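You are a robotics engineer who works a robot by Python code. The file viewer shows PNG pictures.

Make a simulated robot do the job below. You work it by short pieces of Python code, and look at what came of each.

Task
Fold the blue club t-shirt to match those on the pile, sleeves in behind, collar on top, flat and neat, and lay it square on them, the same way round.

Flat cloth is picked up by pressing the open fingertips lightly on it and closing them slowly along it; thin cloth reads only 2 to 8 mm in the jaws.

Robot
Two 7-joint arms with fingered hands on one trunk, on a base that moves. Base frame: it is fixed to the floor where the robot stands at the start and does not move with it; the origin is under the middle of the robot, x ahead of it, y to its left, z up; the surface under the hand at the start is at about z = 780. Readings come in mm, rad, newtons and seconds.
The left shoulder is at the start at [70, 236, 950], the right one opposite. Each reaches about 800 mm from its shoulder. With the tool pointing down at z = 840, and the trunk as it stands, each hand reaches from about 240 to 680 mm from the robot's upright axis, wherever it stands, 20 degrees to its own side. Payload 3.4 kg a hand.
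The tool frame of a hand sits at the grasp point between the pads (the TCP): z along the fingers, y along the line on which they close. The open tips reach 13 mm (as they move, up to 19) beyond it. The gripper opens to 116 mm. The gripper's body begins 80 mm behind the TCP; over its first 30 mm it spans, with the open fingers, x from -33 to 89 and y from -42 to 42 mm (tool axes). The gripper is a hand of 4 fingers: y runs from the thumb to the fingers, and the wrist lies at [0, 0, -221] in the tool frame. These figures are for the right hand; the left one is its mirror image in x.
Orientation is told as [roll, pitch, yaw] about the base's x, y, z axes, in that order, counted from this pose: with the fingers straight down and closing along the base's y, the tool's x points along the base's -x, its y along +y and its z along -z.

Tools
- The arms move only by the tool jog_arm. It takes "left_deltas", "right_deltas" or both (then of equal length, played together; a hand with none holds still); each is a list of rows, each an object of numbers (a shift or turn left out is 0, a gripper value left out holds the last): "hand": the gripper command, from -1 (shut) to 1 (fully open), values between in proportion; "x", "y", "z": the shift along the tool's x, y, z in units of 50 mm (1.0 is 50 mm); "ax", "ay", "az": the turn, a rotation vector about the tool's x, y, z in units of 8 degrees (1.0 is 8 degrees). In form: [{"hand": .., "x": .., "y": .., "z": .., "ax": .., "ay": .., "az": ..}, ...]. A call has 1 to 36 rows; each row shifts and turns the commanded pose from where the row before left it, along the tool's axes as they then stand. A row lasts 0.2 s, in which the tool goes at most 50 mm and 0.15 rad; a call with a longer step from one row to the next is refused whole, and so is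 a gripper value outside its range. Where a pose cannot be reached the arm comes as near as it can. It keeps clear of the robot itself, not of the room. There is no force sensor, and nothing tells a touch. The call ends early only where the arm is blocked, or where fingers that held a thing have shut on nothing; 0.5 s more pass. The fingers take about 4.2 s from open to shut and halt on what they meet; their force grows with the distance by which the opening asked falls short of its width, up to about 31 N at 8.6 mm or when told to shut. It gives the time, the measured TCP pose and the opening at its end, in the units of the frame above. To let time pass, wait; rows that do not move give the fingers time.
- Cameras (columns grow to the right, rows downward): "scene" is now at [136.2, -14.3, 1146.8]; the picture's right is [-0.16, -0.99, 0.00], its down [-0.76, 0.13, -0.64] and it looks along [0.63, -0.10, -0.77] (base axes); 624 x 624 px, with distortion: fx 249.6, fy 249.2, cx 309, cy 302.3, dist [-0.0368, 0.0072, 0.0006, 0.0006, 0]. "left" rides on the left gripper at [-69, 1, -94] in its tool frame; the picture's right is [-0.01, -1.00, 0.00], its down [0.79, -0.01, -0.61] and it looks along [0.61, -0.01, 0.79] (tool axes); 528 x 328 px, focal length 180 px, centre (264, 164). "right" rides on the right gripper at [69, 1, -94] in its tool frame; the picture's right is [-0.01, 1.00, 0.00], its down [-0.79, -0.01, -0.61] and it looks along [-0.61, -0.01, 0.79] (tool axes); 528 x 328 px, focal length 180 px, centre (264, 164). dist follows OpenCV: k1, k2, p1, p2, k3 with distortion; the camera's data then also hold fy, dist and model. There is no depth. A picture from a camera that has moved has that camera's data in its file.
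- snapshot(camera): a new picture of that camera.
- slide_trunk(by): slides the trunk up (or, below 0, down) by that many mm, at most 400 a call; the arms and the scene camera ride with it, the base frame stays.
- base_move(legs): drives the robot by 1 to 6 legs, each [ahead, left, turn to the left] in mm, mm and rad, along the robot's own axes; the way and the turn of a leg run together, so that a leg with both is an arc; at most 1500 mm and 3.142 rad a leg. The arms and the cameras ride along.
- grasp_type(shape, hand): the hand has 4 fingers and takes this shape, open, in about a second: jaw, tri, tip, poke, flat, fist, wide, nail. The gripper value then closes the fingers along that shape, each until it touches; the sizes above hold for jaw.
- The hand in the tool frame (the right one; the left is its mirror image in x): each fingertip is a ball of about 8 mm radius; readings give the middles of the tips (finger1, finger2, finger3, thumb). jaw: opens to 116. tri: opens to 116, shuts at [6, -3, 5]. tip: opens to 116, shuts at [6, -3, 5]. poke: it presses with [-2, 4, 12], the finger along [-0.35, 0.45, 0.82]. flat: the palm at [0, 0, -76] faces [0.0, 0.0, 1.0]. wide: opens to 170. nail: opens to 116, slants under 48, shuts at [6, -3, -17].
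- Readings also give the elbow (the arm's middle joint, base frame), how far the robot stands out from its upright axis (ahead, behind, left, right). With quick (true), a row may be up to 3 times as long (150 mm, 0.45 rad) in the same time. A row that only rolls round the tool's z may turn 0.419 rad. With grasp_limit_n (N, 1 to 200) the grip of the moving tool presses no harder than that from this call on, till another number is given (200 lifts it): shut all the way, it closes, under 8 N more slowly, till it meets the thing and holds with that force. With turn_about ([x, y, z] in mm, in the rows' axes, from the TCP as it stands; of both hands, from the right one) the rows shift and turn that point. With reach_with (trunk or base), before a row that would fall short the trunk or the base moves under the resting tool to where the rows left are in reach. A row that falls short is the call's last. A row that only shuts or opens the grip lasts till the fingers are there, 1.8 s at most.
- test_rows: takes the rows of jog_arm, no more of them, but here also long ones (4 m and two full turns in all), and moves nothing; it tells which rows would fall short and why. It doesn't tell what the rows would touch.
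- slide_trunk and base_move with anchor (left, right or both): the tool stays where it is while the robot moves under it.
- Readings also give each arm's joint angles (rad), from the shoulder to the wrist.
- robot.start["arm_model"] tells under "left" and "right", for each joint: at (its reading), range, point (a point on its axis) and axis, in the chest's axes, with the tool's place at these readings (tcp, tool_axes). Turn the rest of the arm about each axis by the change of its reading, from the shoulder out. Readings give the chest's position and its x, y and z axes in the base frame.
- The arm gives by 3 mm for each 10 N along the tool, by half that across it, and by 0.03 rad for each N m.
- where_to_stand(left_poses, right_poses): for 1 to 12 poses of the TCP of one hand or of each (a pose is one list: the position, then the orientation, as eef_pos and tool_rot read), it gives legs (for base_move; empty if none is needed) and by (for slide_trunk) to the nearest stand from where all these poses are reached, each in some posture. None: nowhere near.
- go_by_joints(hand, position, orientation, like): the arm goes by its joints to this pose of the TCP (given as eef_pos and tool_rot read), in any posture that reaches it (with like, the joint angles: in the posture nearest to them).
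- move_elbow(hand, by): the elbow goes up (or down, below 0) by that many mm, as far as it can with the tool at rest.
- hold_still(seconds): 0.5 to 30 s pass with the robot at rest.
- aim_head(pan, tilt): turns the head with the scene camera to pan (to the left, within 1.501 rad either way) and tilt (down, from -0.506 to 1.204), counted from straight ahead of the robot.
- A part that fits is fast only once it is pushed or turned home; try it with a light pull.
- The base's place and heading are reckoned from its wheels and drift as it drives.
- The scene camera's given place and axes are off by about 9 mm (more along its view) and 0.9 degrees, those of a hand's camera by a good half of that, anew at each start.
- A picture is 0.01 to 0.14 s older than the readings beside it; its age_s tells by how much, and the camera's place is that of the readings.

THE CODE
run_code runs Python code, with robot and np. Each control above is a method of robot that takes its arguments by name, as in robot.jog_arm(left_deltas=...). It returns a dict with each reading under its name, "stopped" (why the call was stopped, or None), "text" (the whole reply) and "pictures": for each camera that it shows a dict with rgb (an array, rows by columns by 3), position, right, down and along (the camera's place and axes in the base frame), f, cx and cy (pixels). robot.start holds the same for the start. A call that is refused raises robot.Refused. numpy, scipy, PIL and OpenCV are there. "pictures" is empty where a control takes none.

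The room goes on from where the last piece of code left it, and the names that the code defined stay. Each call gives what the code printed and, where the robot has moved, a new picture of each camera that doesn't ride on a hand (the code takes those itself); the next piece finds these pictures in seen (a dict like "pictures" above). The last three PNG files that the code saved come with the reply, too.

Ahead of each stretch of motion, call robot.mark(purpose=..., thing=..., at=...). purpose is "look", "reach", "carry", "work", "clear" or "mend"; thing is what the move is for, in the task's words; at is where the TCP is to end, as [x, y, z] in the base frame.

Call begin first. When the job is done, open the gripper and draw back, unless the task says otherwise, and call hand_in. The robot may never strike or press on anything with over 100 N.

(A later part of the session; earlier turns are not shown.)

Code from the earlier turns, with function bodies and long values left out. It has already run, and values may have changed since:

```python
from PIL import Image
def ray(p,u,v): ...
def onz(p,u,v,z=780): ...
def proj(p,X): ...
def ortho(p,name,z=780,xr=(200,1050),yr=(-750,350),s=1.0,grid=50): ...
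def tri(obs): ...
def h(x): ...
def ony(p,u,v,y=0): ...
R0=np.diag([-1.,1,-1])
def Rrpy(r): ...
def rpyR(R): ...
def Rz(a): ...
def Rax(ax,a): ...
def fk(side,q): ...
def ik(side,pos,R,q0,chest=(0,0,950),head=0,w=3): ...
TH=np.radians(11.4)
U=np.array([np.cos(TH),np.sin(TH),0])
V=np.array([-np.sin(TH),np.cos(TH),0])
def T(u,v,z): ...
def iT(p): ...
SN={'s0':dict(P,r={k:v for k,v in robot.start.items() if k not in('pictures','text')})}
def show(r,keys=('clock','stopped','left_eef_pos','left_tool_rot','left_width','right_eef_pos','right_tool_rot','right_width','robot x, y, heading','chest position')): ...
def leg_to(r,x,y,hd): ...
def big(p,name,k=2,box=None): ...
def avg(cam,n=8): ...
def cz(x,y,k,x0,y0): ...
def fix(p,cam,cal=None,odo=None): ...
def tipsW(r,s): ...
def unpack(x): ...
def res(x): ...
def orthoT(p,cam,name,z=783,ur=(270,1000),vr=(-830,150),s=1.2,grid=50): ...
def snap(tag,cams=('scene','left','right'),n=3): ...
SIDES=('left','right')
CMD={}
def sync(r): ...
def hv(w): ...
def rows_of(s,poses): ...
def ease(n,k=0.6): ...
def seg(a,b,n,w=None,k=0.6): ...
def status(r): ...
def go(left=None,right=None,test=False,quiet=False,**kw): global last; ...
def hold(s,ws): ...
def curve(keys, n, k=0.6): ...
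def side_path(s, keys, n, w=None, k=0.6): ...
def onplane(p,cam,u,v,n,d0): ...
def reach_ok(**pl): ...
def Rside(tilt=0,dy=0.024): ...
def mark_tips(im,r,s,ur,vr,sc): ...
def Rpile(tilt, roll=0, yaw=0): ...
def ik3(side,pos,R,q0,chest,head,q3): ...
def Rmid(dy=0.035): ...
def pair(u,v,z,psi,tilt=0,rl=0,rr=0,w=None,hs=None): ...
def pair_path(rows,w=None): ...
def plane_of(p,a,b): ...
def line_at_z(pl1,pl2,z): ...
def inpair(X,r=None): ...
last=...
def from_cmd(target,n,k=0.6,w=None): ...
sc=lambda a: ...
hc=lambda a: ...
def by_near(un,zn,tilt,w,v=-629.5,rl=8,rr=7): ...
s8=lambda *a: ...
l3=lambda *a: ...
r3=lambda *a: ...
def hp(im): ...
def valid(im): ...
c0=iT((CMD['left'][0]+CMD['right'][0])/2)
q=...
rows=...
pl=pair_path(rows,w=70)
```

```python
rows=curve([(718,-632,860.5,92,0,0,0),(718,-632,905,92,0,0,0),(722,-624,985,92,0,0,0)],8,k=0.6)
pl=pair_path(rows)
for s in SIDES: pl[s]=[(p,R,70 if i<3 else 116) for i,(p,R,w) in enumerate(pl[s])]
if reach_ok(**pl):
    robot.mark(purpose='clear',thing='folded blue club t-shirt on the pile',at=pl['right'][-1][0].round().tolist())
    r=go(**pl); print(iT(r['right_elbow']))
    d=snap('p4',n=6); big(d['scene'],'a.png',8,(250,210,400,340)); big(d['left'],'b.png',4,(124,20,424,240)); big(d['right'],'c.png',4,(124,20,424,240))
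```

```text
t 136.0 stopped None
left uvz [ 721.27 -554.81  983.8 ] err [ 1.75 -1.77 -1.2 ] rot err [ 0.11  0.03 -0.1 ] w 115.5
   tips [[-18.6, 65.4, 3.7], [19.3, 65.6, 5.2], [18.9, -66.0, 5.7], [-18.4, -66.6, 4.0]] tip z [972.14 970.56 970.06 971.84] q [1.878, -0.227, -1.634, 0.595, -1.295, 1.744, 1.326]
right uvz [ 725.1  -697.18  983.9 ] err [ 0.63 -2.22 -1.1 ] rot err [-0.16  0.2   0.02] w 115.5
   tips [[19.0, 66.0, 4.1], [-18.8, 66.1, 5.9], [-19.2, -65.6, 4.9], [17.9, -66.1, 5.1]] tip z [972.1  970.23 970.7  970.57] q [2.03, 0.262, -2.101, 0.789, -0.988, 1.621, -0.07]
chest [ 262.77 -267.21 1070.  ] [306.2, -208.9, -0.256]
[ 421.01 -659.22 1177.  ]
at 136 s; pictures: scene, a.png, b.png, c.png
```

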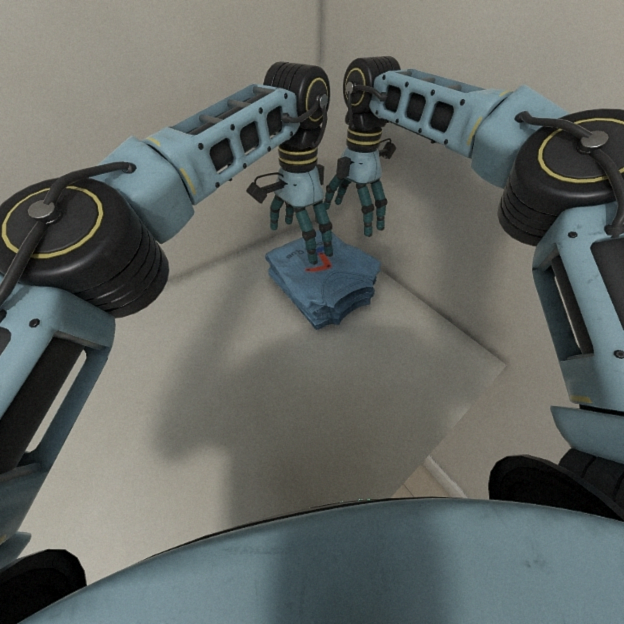

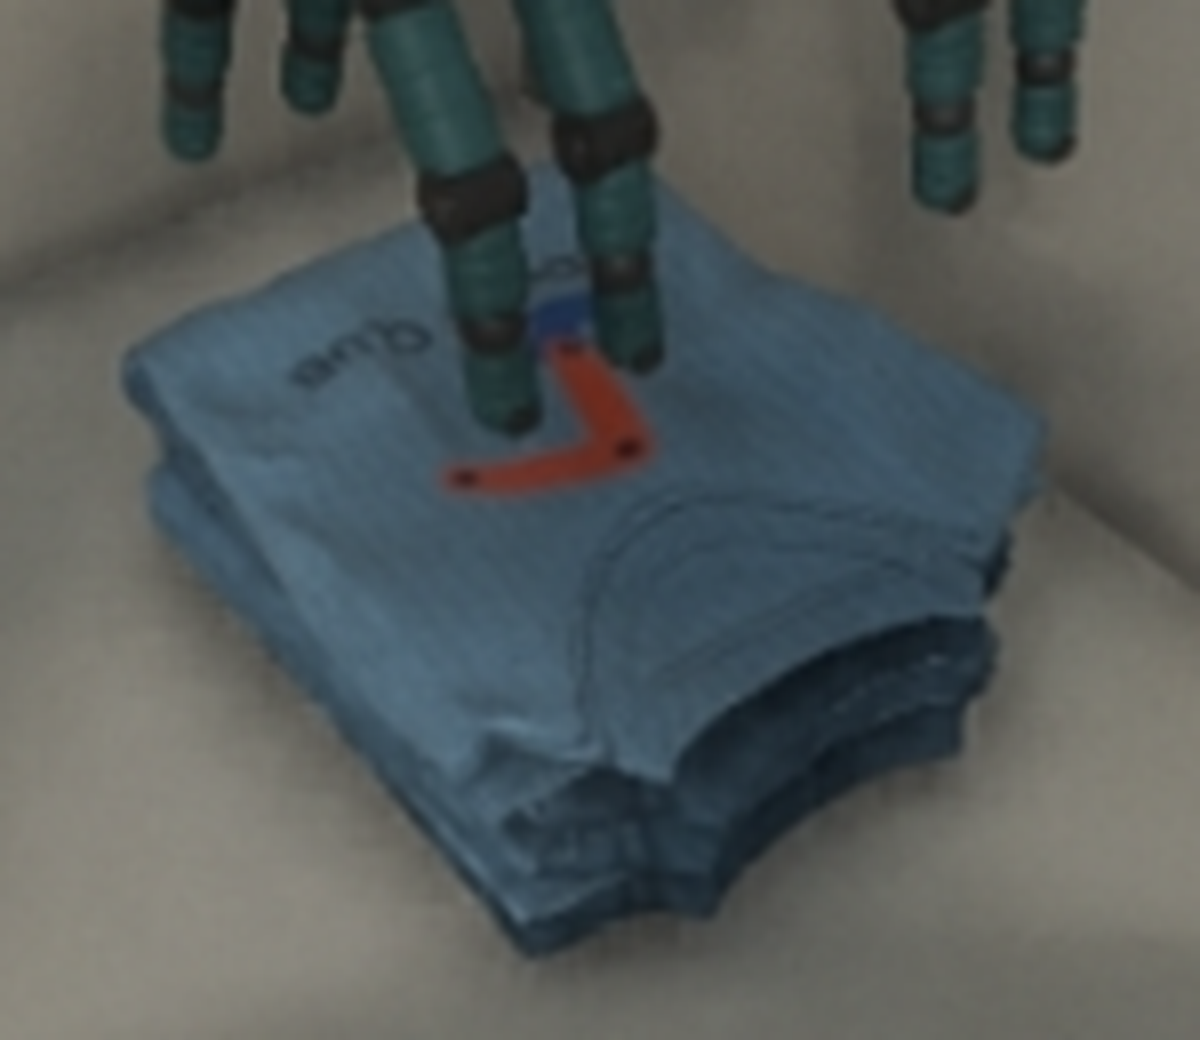

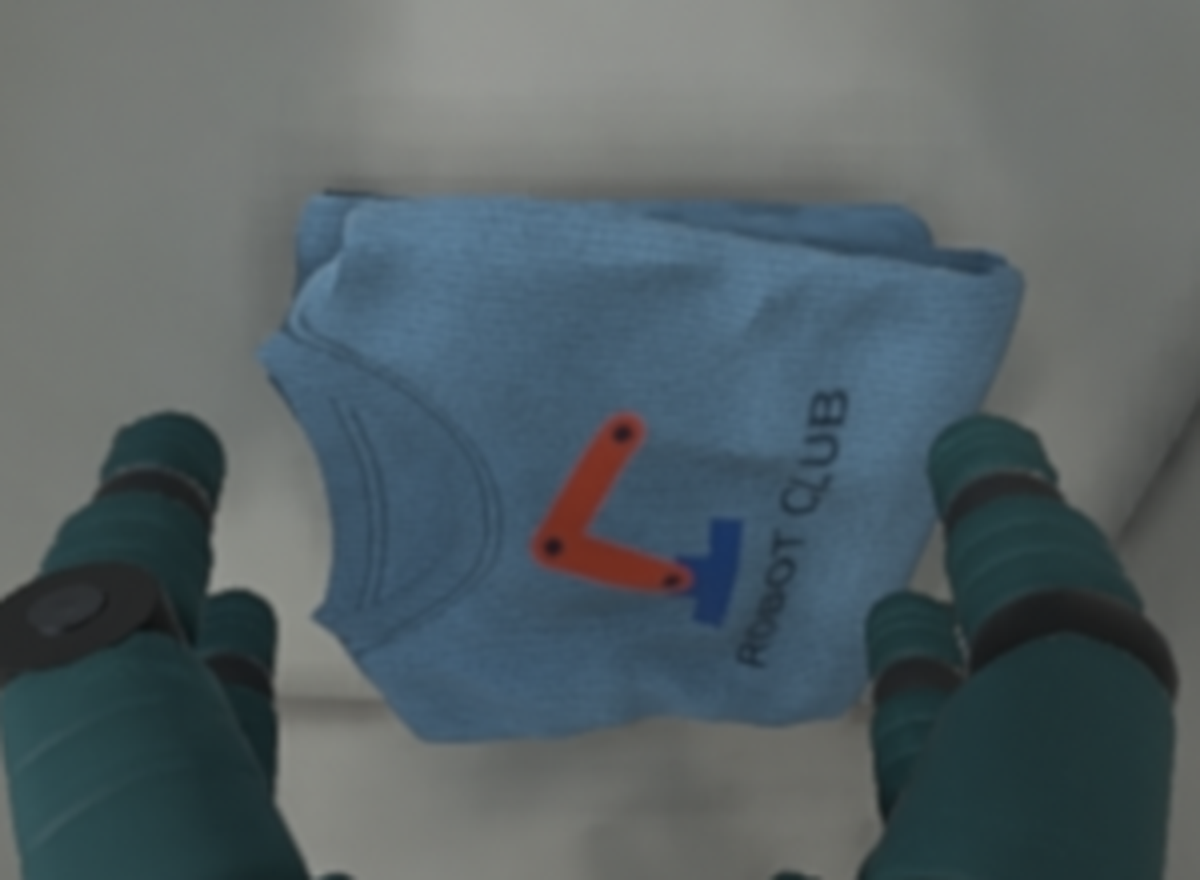

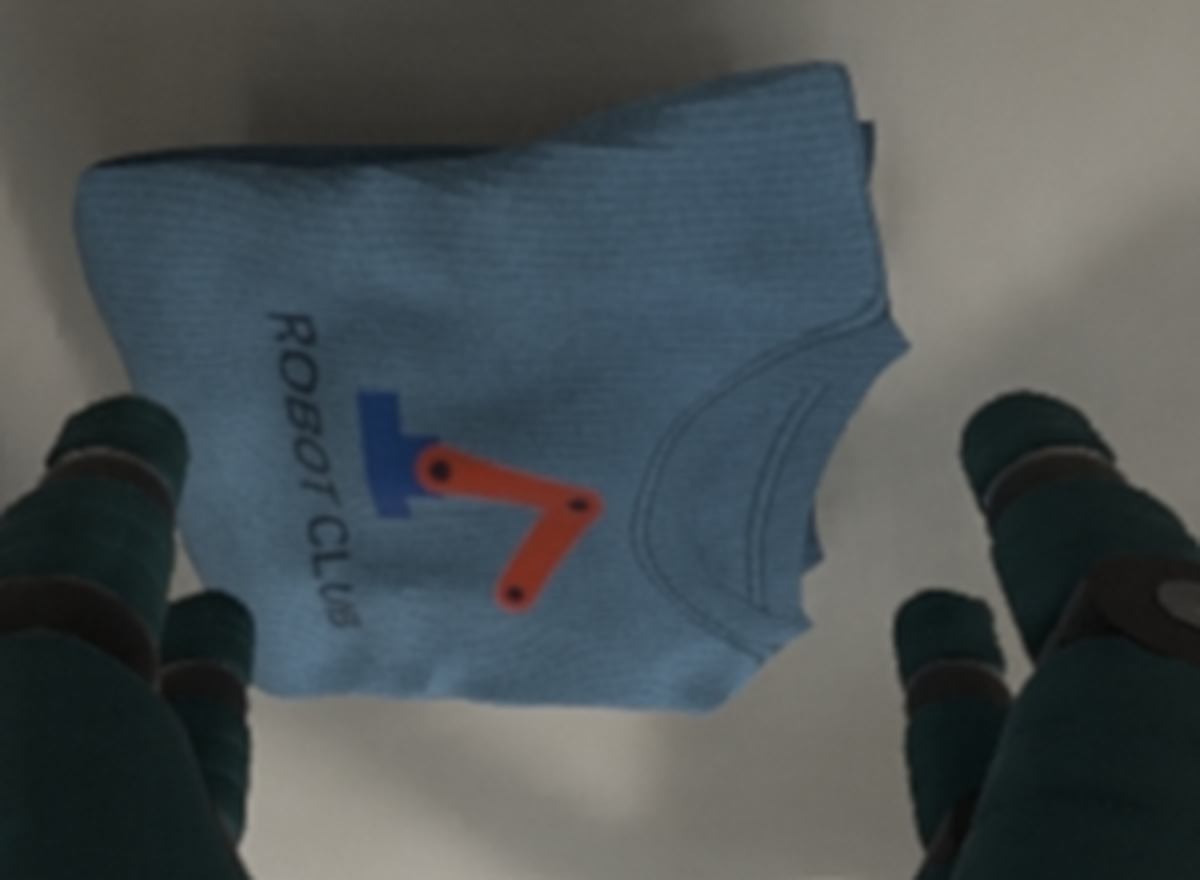

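```python
S_,L_,R_=[fix(d[c],c) for c in('scene','left','right')]
s8=lambda *a:(S_,*cz(*a,8,250,210)); l4=lambda *a:(L_,*cz(*a,4,124,20)); r4=lambda *a:(R_,*cz(*a,4,124,20))
for nm,o in(('R collar tip',[s8(984,615),l4(311,616),r4(912,347)]),('L collar tip',[s8(668,783),l4(256,353),r4(812,628)]),
 ('logo tip',[s8(465,478),l4(623,433),r4(514,594)]),('logo elbow',[s8(628,448),l4(553,547),r4(578,504)]),('logo base',[s8(570,348),l4(672,580),r4(440,470)]),('R',[l4(752,660),r4(290,320)]),('B',[s8(303,374),l4(830,398),r4(343,622)]),
 ('FL',[s8(128,358),l4(1018,275),r4(275,696)]),('FR',[l4(835,717),r4(88,172)]),('L notch',[s8(487,735),l4(335,260),r4(712,712)]),('L sh',[s8(465,778),l4(352,208)]),('R sh',[s8(1045,425),l4(425,742),r4(845,68)])):
    X,e=tri(o); print(nm,iT(X),e)
ur,vr=(580,890),(-780,-490)
Image.fromarray(np.hstack([orthoT(p,c,None,z=z,ur=ur,vr=vr,s=1.4,grid=20) for p,c,z in((d['left'],'left',861),(d['right'],'right',861),(SN['g3f']['left'],'left',835))])).save('a.png')
```

```text
R collar tip [ 615.94 -687.61  849.4 ] [[-0.3, -0.1], [-0.3, -0.0], [0.0, -0.4]]
L collar tip [ 619.34 -570.57  851.5 ] [[-0.2, -0.3], [-0.2, -0.4], [0.3, -0.3]]
logo tip [ 742.2  -590.65  859.5 ] [[0.2, -0.2], [0.3, -0.5], [0.2, -0.1]]
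logo elbow [ 719.63 -635.27  865.3 ] [[0.1, -0.2], [0.3, -0.3], [0.3, -0.0]]
logo base [ 765.54 -647.9   867.1 ] [[0.2, -0.1], [0.3, -0.2], [0.2, 0.0]]
R [ 806.46 -693.89  862.8 ] [[0.3, 0.1], [0.4, -0.0]]
B [ 809.49 -575.15  860.8 ] [[0.3, -0.0], [0.9, -0.3], [0.4, 0.0]]
FL [ 847.95 -533.12  862.9 ] [[0.3, -0.5], [-3.1, -1.8], [-1.8, 0.4]]
FR [ 852.47 -730.3   861.3 ] [[0.1, 0.1], [0.3, -0.0]]
L notch [ 654.99 -534.92  864.8 ] [[-0.3, -1.3], [0.6, -2.5], [1.8, -1.0]]
L sh [ 655.51 -528.29  845.6 ] [[-0.2, 0.1], [-0.1, 0.5]]
R sh [ 660.13 -758.34  857.1 ] [[0.4, -0.5], [-0.4, -0.6], [-0.9, 0.2]]
at 136 s; pictures: a.png
```

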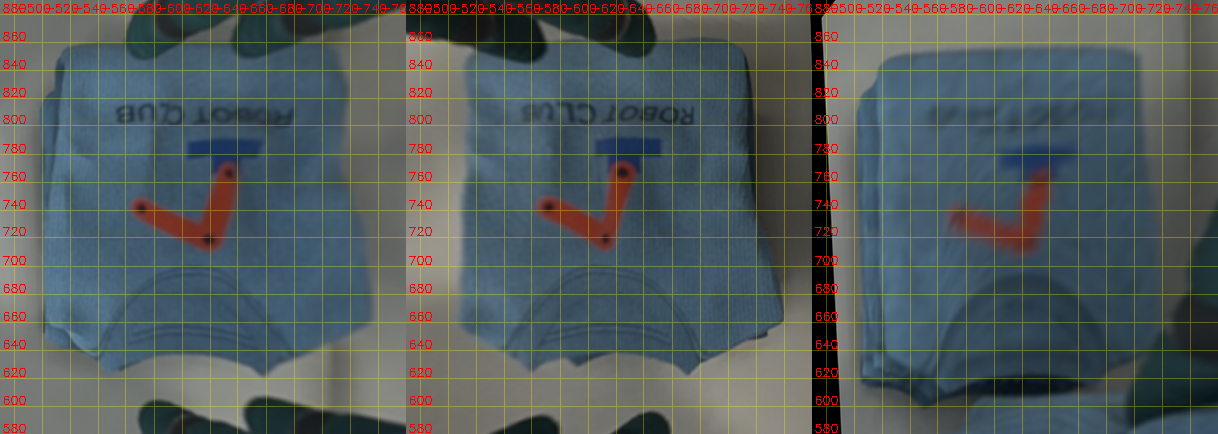

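```python
OFF=np.array([0.5,-2.3,-1.2])
def tuck(vr,zr,vl,zl,u=693,w=None,psi=2):
    lam=np.arctan2(zl-zr,vl-vr); ww=min(np.hypot(zl-zr,vl-vr)-16,116)
    R=Rax(U,lam)@Rz(TH+np.radians(psi))@R0
    c=T(u,(vr+vl)/2,(zr+zl)/2)-4.8*R[:,2]-T(*OFF)
    return (c,R,ww if w is None else w)
hov=tuck(-773,905,-641,912); low=tuck(-773,852,-641,859)
pr=seg(CMD['right'],hov[:2],13,116,k=0.3)+seg(hov[:2],low[:2],5,116,k=0.6)
pL=seg(CMD['left'],(T(620,-400,1000),Rz(TH+np.radians(70))@R0),18,116,k=0.6)
hd=last['robot x, y, heading'][2]
for q3 in(-2.2,-1.9):
    q=np.array(last['right_joint angles']); o=[]
    for p,R,_ in pr[::3]+pr[-1:]:
        q,e=ik3('right',p,R,q,np.array(last['chest position']),hd,q3)
        cam=iT(p+R@np.array([[89,14,-120],[89,-14,-120],[33,-74,0],[-33,-74,0]]).T.T[0]); ext=min(iT(p+R@np.array(x))[1] for x in([89,14,-110],[89,-14,-110],[28,-74,-30],[-28,-74,-30]))
        o.append((int(iT(Rz(hd)@fk('right',q)[2][3]+last['chest position'])[1]),int(ext),round(e,1)))
    print(q3,o)
print(reach_ok(left=pL,right=pr))
```

```text
-2.2 [(-658, -785, np.float64(0.0)), (-669, -786, np.float64(0.0)), (-681, -774, np.float64(0.0)), (-692, -783, np.float64(0.0)), (-701, -781, np.float64(0.0)), (-706, -781, np.float64(0.0)), (-707, -781, np.float64(0.0))]
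-1.9 [(-672, -785, np.float64(0.0)), (-683, -786, np.float64(0.0)), (-695, -774, np.float64(0.0)), (-707, -783, np.float64(0.0)), (-716, -781, np.float64(0.0)), (-720, -781, np.float64(0.0)), (-721, -781, np.float64(0.0))]
True
at 136 s; pictures: scene
```

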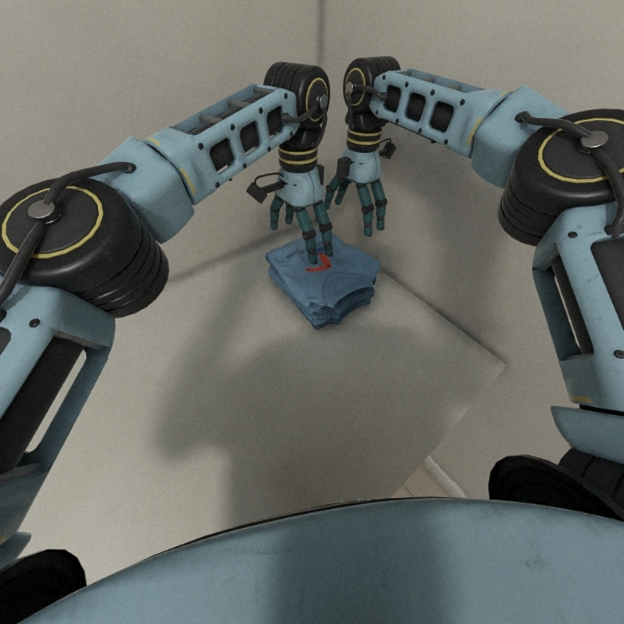

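```python
robot.mark(purpose='reach',thing='flared right shoulder of the folded t-shirt',at=low[0].round().tolist())
r=go(left=pL,right=pr); print(iT(r['right_elbow'])); print(iT(tipsW(r,'right')))
d=snap('t1'); big(d['scene'],'a.png',8,(260,210,410,340)); big(d['right'],'b.png',2.3)
```

```text
t 140.1 stopped None
left uvz [ 621.35 -400.72  999.2 ] err [ 1.35 -0.72 -0.8 ] rot err [-0.17  0.03  0.02] w 115.5
   tips [[-18.6, 65.4, 3.7], [19.3, 65.6, 5.2], [18.9, -66.0, 5.7], [-18.4, -66.6, 4.0]] tip z [987.44 986.06 985.56 987.14] q [1.965, 0.456, -1.508, 1.829, -1.166, 1.696, 1.522]
right uvz [ 692.75 -706.87  860.6 ] err [ 0.25 -1.92 -0.89] rot err [-0.12  0.26  0.01] w 115.5
   tips [[19.0, 66.0, 4.1], [-19.5, 65.7, 4.5], [-19.2, -65.6, 4.9], [17.9, -66.1, 5.1]] tip z [851.99 851.46 844.24 844.12] q [1.922, 0.473, -2.168, 1.14, -1.045, 1.333, 1.581]
chest [ 262.49 -266.54 1070.1 ] [306.2, -208.9, -0.256]
[ 391.73 -708.3  1142.  ]
[[ 671.44 -641.45  859.99]
 [ 709.93 -640.39  859.46]
 [ 714.2  -771.42  852.24]
 [ 677.14 -773.21  852.12]]
at 140 s; pictures: scene, a.png, b.png
```

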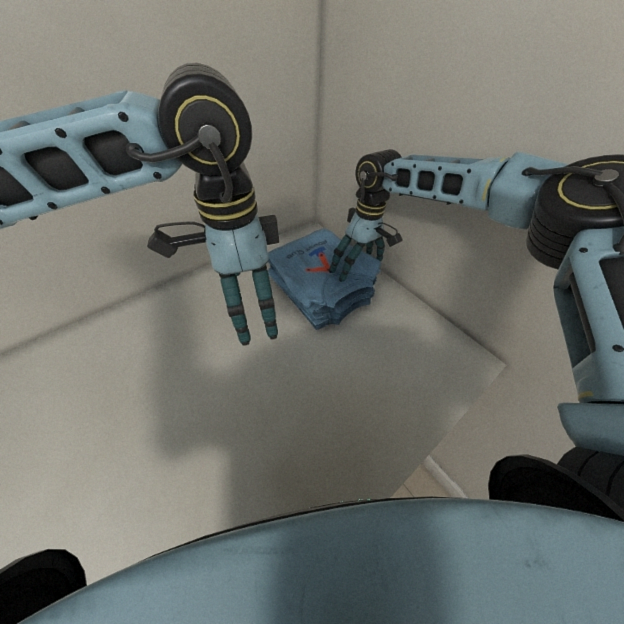

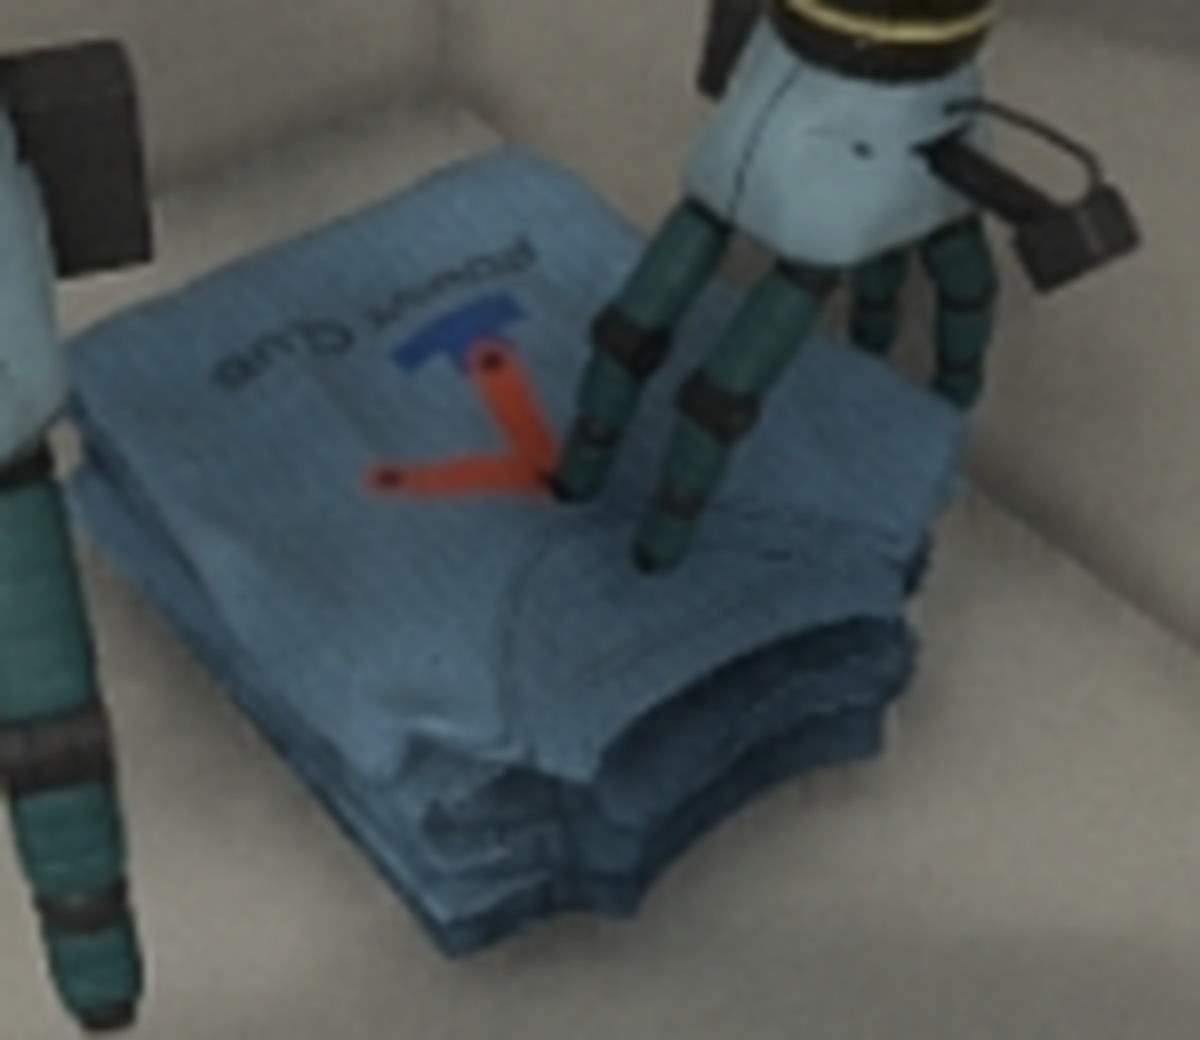

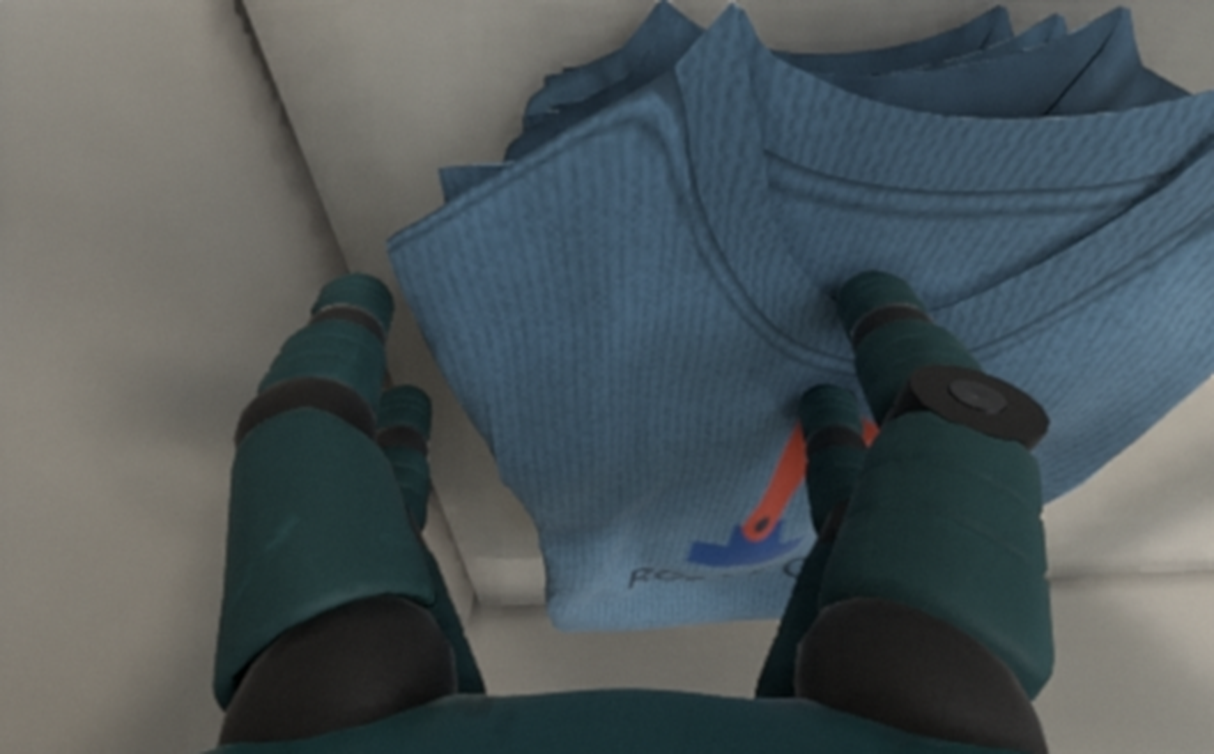

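```python
R_=fix(d['right'],'right')
for nm,uv,z in(('hem corner',(440,168),843),('shoulder',(387,243),857),('pile shoulder',(505,158),830)): print(nm,iT(onz(R_,*cz(*uv,2.3,0,0),z)))
pr=[tuck(vr,zr,-641,858.5) for vr,zr in zip(np.linspace(-768,-741,8),np.linspace(851,853,8))]
pr.append(pr[-1])
if reach_ok(right=pr):
    robot.mark(purpose='work',thing='flared right shoulder of the folded t-shirt: nudge it in',at=pr[-1][0].round().tolist())
    r=go(right=pr); print(iT(tipsW(r,'right')))
    d=snap('t2'); big(d['scene'],'a.png',8,(260,210,410,340)); big(d['right'],'b.png',2.3)
```

```text
hem corner [ 646.8  -749.08  843.  ]
shoulder [ 659.81 -759.77  857.  ]
pile shoulder [ 646.54 -735.88  830.  ]
t 142.5 stopped None
left uvz [ 621.35 -400.72  999.1 ] err [ 1.35 -0.72 -0.9 ] rot err [-0.15  0.14  0.02] w 115.5
   tips [[-18.6, 65.4, 3.7], [19.3, 65.6, 5.2], [18.9, -66.0, 5.7], [-18.4, -66.6, 4.0]] tip z [987.48 986.09 985.32 986.91] q [1.965, 0.454, -1.51, 1.829, -1.166, 1.696, 1.522]
right uvz [ 693.05 -691.22  860.2 ] err [ 0.55 -2.26 -1.54] rot err [0.23 0.05 0.01] w 86.5
   tips [[18.8, 50.3, 4.8], [-18.8, 65.8, 0.1], [-18.3, -49.7, 5.1], [18.2, -50.6, 5.1]] tip z [850.34 856.02 844.21 844.09] q [1.929, 0.471, -2.162, 1.185, -1.045, 1.318, 1.623]
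chest [ 262.59 -266.56 1070.1 ] [306.2, -208.9, -0.256]
[[ 672.49 -641.42  858.34]
 [ 709.53 -624.91  864.02]
 [ 713.08 -739.86  852.21]
 [ 676.63 -742.04  852.09]]
at 143 s; pictures: scene, a.png, b.png
```

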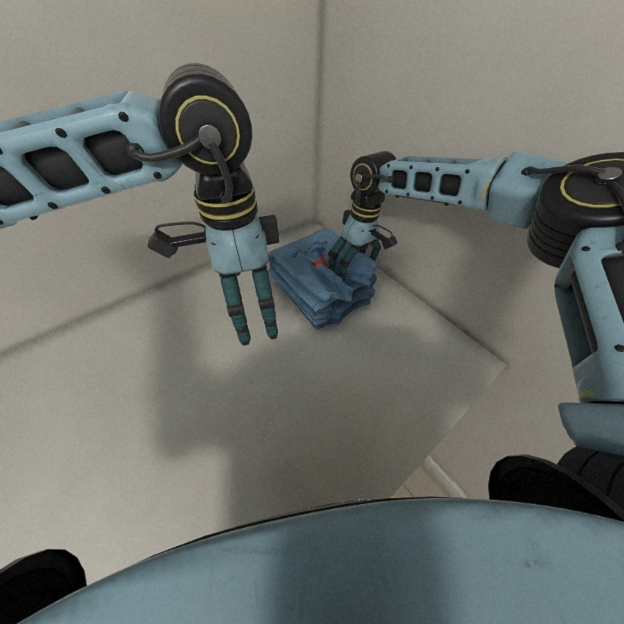

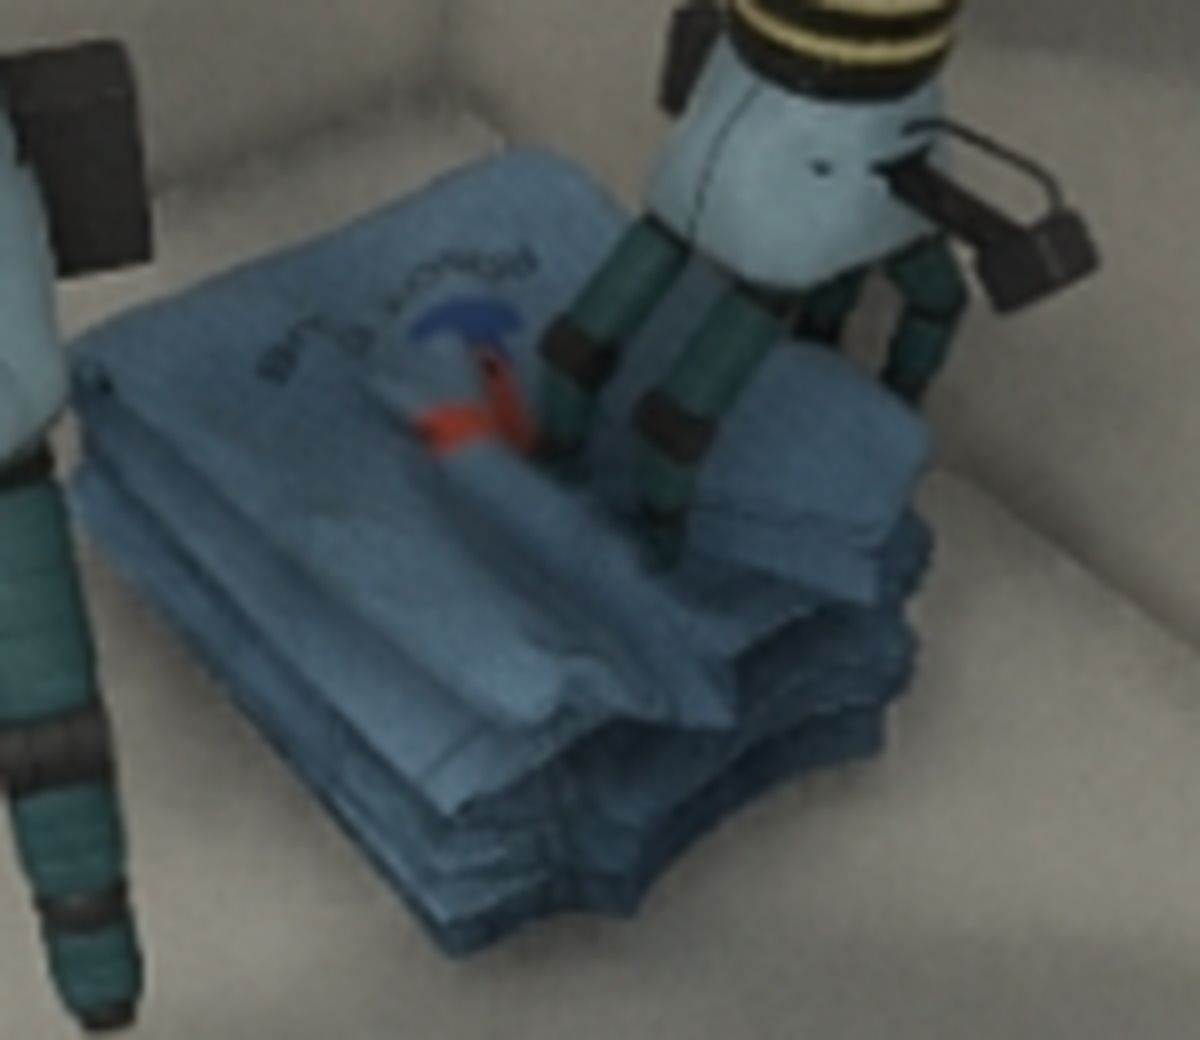

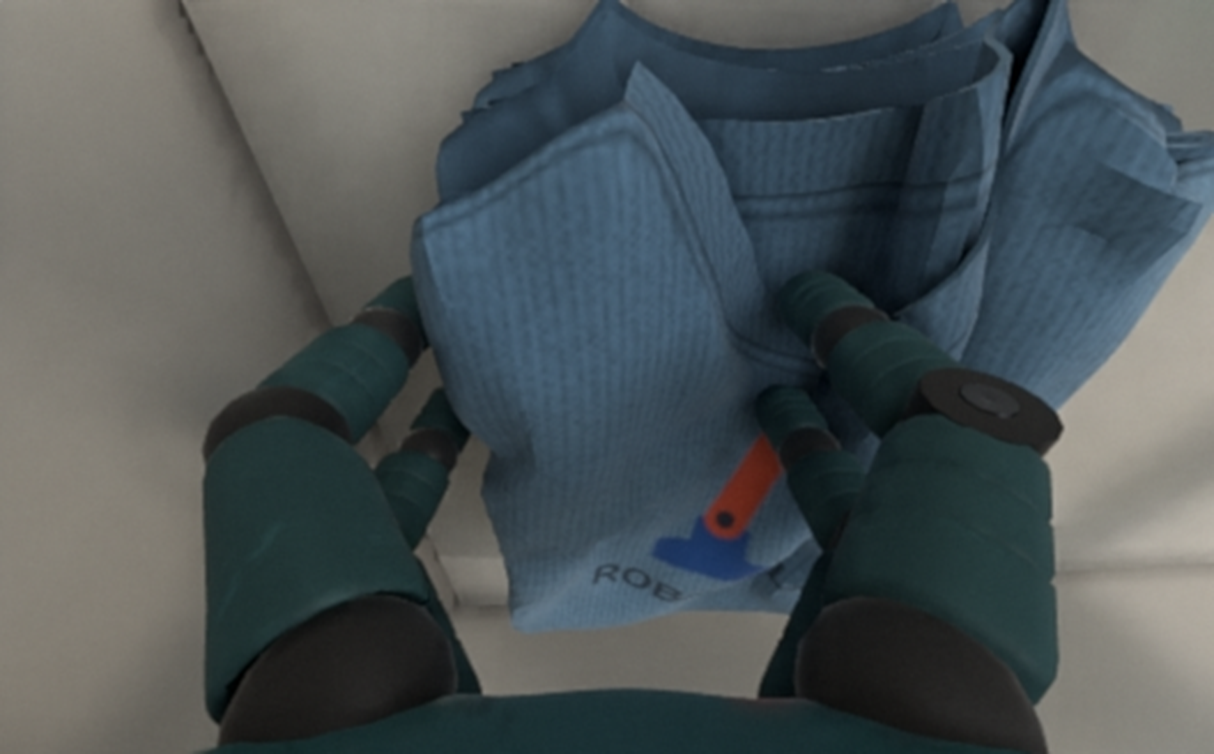

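```python
print(last['text'])
d=snap('t2b',n=6); big(d['scene'],'a.png',9,(260,215,395,335)); big(d['left'],'b.png',2.3); big(d['right'],'c.png',4,(230,0,528,230))
```

```text
clock: 142.5
left_eef_pos: [688.3, -270.0, 999.1]
left_tool_rot: [0.002, 0.003, 1.421]
left_width: 115.5
left_shape: jaw
left_fingertips: [[-18.6, 65.4, 3.7], [19.3, 65.6, 5.2], [18.9, -66.0, 5.7], [-18.4, -66.6, 4.0]]
left_joint angles: [1.965, 0.454, -1.51, 1.829, -1.166, 1.696, 1.522]
left_elbow: [689.0, 33.0, 1171.0]
right_eef_pos: [816.0, -540.6, 860.2]
right_tool_rot: [0.059, -0.002, 0.234]
right_width: 86.5
right_shape: jaw
right_fingertips: [[18.8, 50.3, 4.8], [-18.8, 65.8, 0.1], [-18.3, -49.7, 5.1], [18.2, -50.6, 5.1]]
right_joint angles: [1.929, 0.471, -2.162, 1.185, -1.045, 1.318, 1.623]
right_elbow: [524.0, -616.0, 1145.0]
right joints allow a turn about the tool's z of: [1.396, -4.712]
trunk travel left (down, up): [-577.0, 363.0]
robot x, y, heading: [306.2, -208.9, -0.256]
stands out: [640.0, 260.0, 390.0, 420.0]
chest position: [310.1, -209.4, 1070.1]
chest axes: [[0.9669, -0.2552, -0.0032], [0.2552, 0.9669, 0.0004], [0.003, -0.0012, 1.0]]
head pan, tilt: [-0.164, 0.88]
at 143 s; pictures: a.png, b.png, c.png
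```

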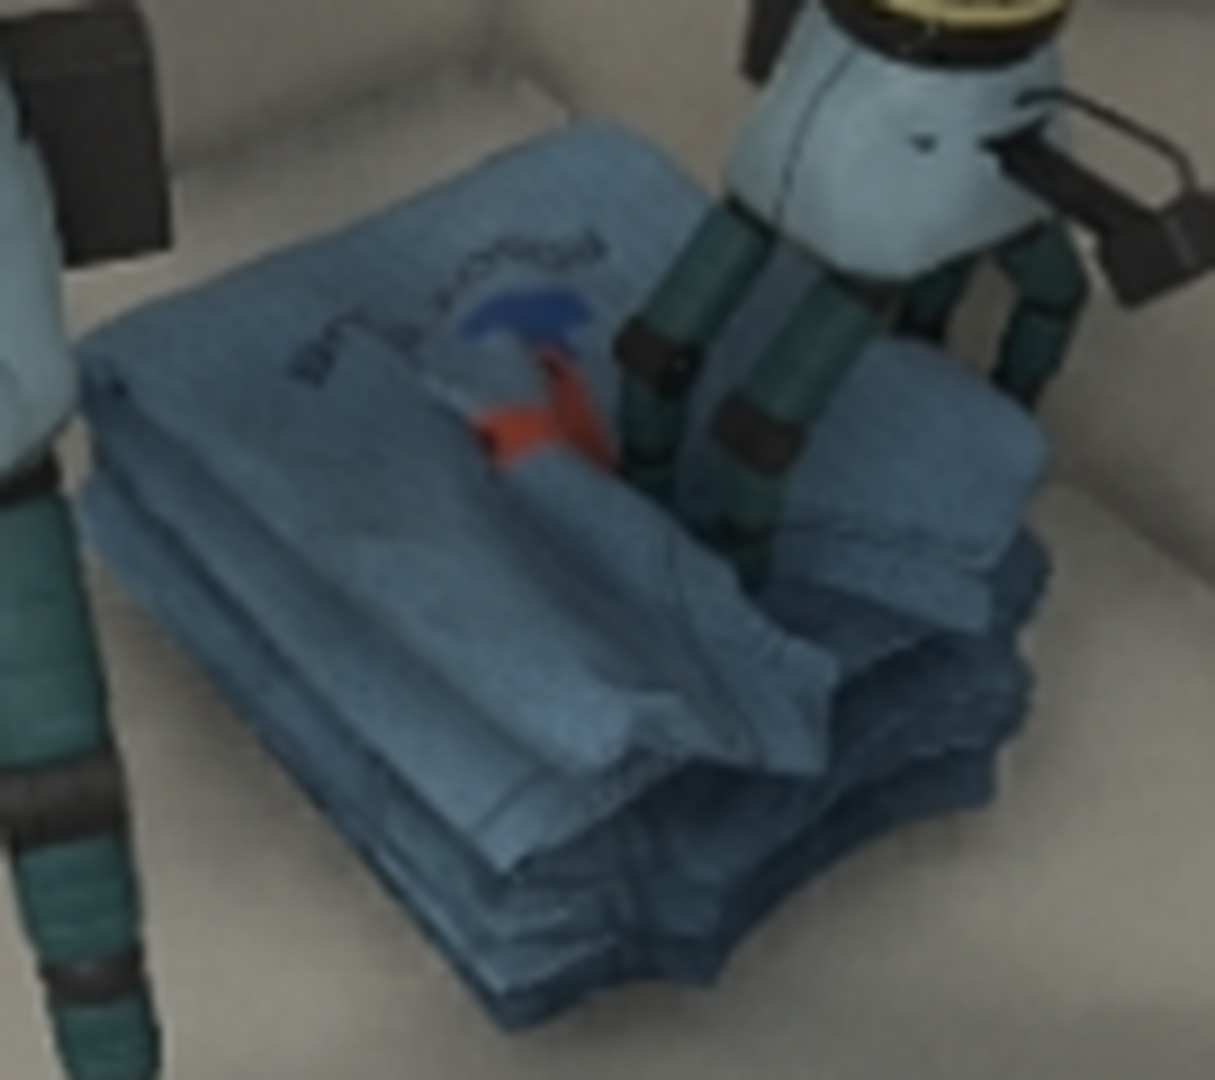

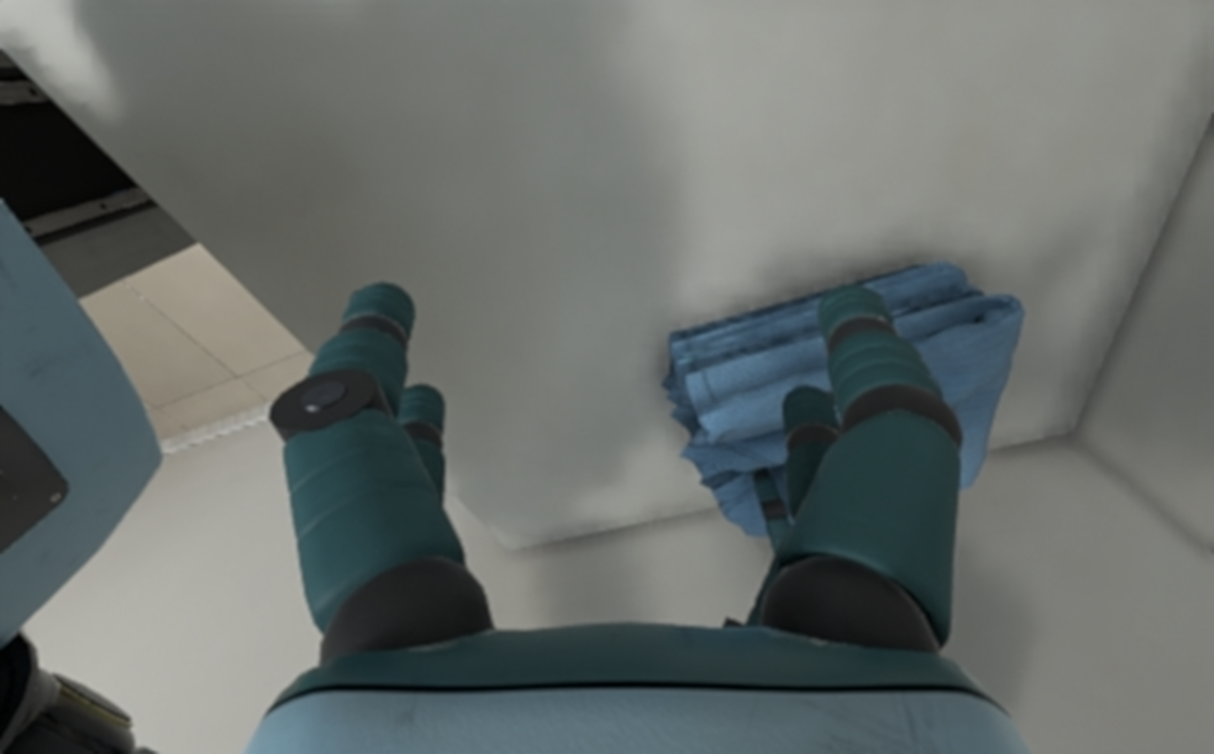

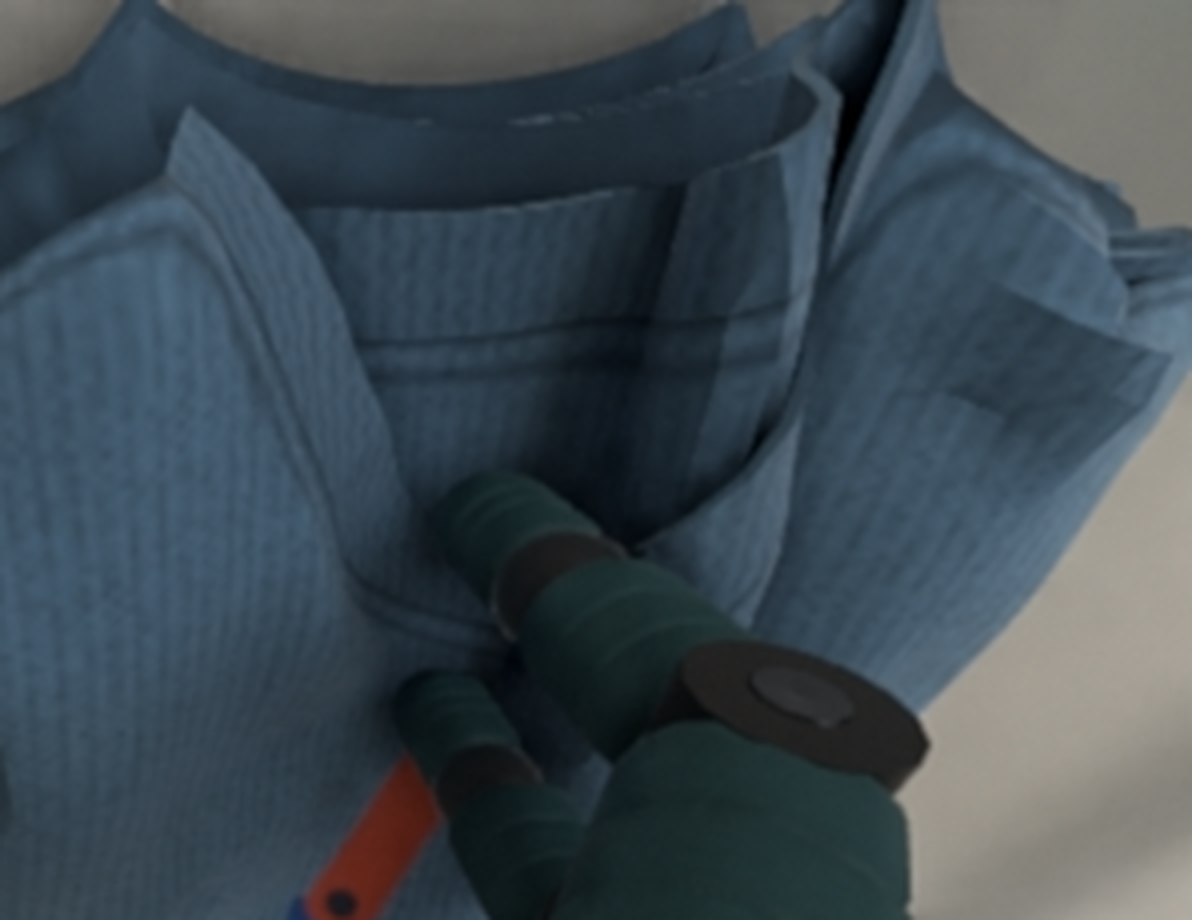

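```python
S_,L_,R_=[fix(d[c],c) for c in('scene','left','right')]
big(d['left'],'a.png',7,(280,105,450,240))
s9=lambda *a:(S_,*cz(*a,9,260,215)); l2=lambda *a:(L_,*cz(*a,2.3,0,0)); r4=lambda *a:(R_,*cz(*a,4,230,0))
for nm,o in(('L collar tip',[s9(825,775),l2(680,455)]),('hem corner',[s9(510,872),l2(686,375)]),('notch',[s9(640,698),r4(1168,355)]),('crest',[s9(835,660),r4(835,95)]),('L neck',[s9(755,765),r4(948,75)]),('R collar tip',[s9(988,632),r4(190,108)]),('R sh',[s9(1048,445),(R_,*cz(420,220,2.3,0,0))]),('logo base',[s9(555,365),r4(340,903)])):
    X,e=tri(o); print(nm,iT(X),e)
for nm,uv,z in(('L sh',(585,770),852),('fold',(450,690),852),('fold',(300,555),852),('foot',(620,670),862),('foot',(500,520),862),('logo tip',(487,437),875)): print(nm,iT(onz(S_,*s9(*uv)[1:],z)))
orthoT(d['scene'],'scene','b.png',z=860,ur=(580,890),vr=(-780,-490),s=3,grid=20);
```

```text
L collar tip [ 610.21 -615.35  852.1 ] [[0.0, -0.1], [-0.1, -0.1]]
hem corner [ 635.59 -537.02  842.9 ] [[-0.1, 0.2], [0.1, 0.2]]
notch [ 643.43 -580.12  873.5 ] [[-0.3, -0.4], [0.1, -2.3]]
crest [ 624.64 -629.79  870.4 ] [[0.6, 0.5], [0.0, 5.3]]
L neck [ 621.11 -602.76  852.5 ] [[0.3, 0.3], [-0.1, 2.5]]
R collar tip [ 626.02 -688.22  845.6 ] [[-0.0, -0.0], [-0.1, -0.2]]
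R sh [ 650.94 -729.05  872.3 ] [[0.3, 0.1], [1.4, 1.8]]
logo base [ 762.88 -646.44  862.7 ] [[-0.0, 0.0], [0.0, 0.0]]
L sh [ 645.4  -567.21  852.  ]
fold [ 686.29 -555.28  852.  ]
fold [ 749.24 -550.61  852.  ]
foot [ 660.07 -588.94  862.  ]
foot [ 721.12 -596.36  862.  ]
logo tip [ 738.15 -604.11  875.  ]
at 143 s; pictures: a.png, b.png
```

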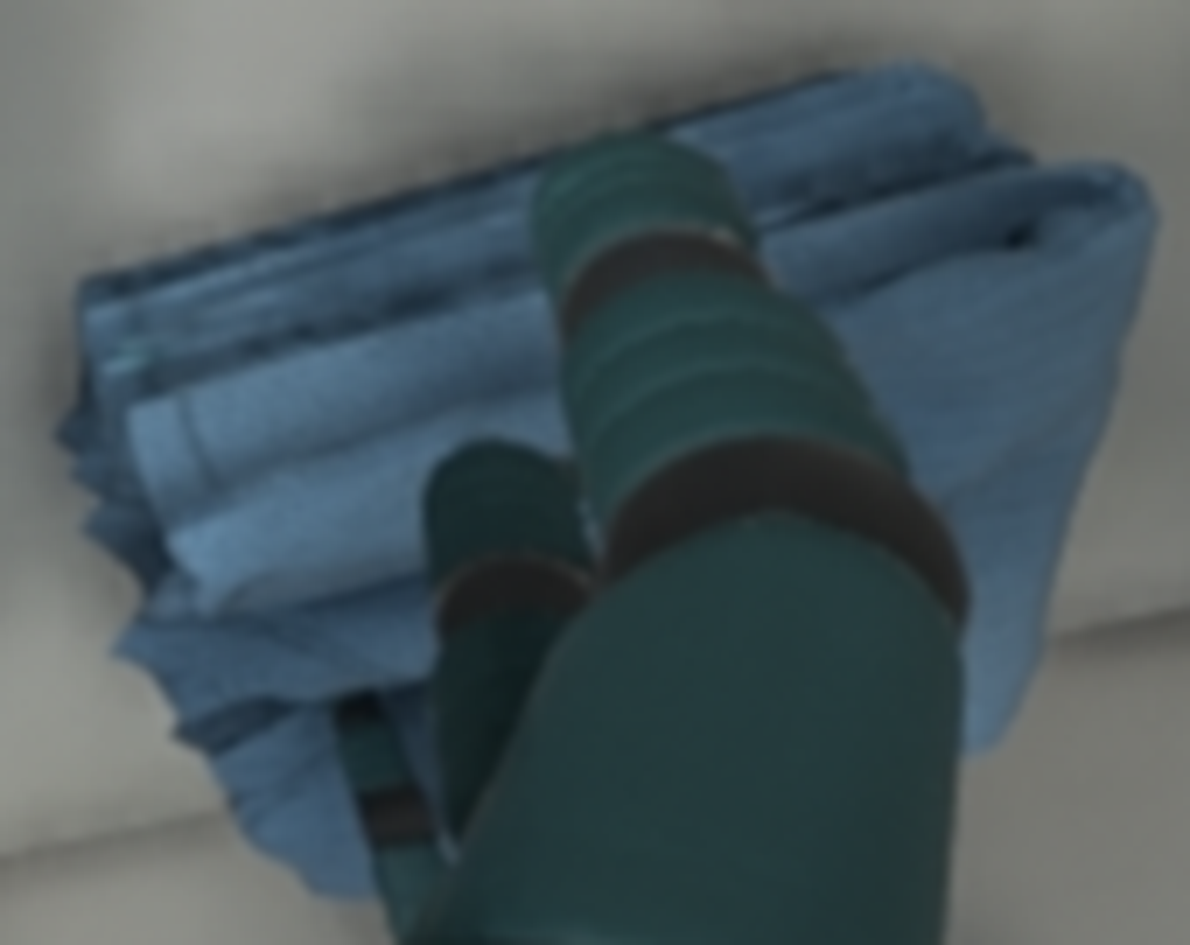

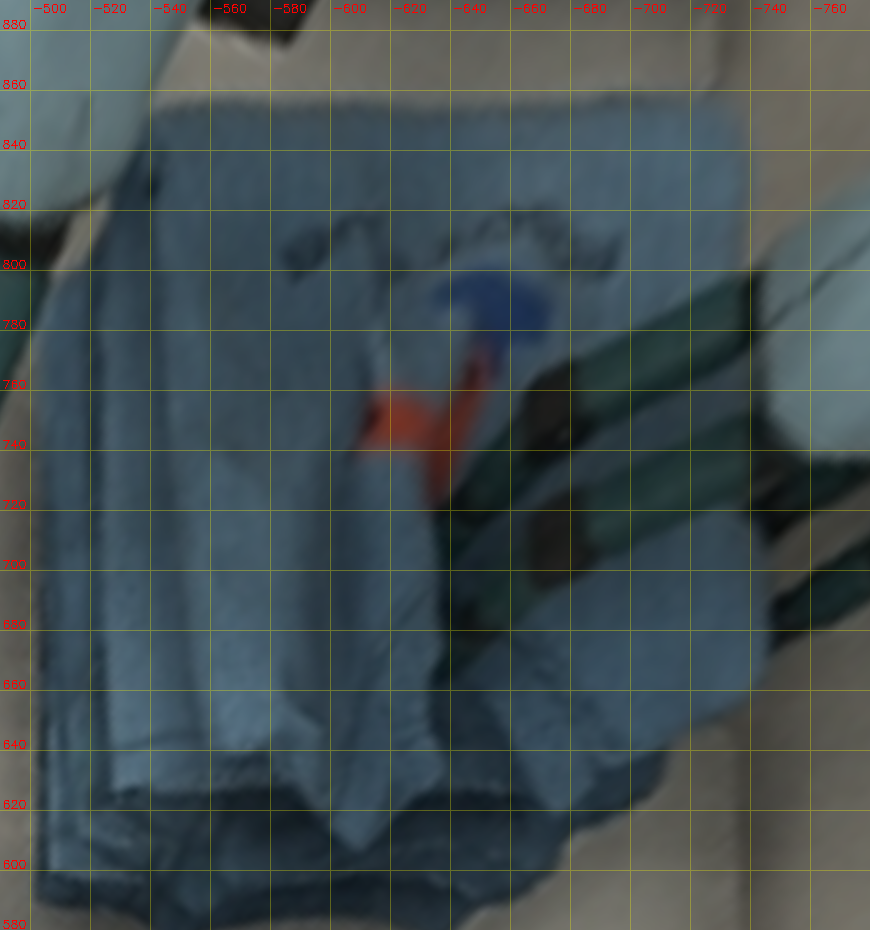

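```python
OFFL=np.array([1.4,-1.4,-1.1])
def stroke(near,far,zb,w=54):
    near,far=np.array(near,float),np.array(far,float); y=near-far; y/=np.linalg.norm(y); psi=np.arctan2(-y[0],y[1])
    c=(near+far)/2+19*np.array([np.cos(psi),np.sin(psi)])
    return (T(c[0],c[1],zb+12.7)-T(*OFFL),Rz(TH+psi)@R0,w)
N0,F0=np.array([668,-587.]),np.array([738,-580.])
a=stroke(N0,F0,905); b=stroke(N0,F0,853.5)
pL=seg(CMD['left'],(a[0]+V*8,a[1]),10,54,k=0.3)+seg((a[0]+V*8,a[1]),b[:2],6,54,k=0.6)
if reach_ok(left=pL):
    robot.mark(purpose='mend',thing='left shoulder of the folded t-shirt: stroke it back flat',at=b[0].round().tolist())
    r=go(left=pL); print(iT(tipsW(r,'left')))
    d=snap('m1'); big(d['scene'],'a.png',9,(260,215,395,335)); big(d['left'],'b.png',2.3); big(d['right'],'c.png',2.3)
```

```text
t 146.8 stopped None
left uvz [ 701.21 -563.72  866.4 ] err [ 1.5  -0.53 -0.9 ] rot err [ 0.08  0.14 -0.14] w 53.8
   tips [[-18.6, 35.2, 5.2], [19.3, 34.7, 4.9], [18.8, -35.1, 4.5], [-19.1, -35.1, 4.9]] tip z [853.31 853.53 853.79 853.47] q [1.696, -0.159, -1.731, 0.841, -1.358, 1.52, 1.541]
right uvz [ 692.87 -691.6   860.3 ] err [ 0.37 -2.63 -1.44] rot err [0.34 0.08 0.01] w 83.2
   tips [[18.8, 50.3, 4.8], [-18.7, 49.5, 4.6], [-18.5, -50.0, 4.8], [18.2, -50.6, 5.1]] tip z [850.54 850.76 844.5  844.09] q [1.93, 0.473, -2.161, 1.187, -1.045, 1.318, 1.623]
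chest [ 262.57 -267.17 1070.1 ] [306.2, -208.9, -0.256]
[[ 664.36 -548.62  861.31]
 [ 668.54 -586.29  861.53]
 [ 737.96 -579.02  861.79]
 [ 734.28 -541.29  861.47]]
at 147 s; pictures: scene, a.png, b.png, c.png
```

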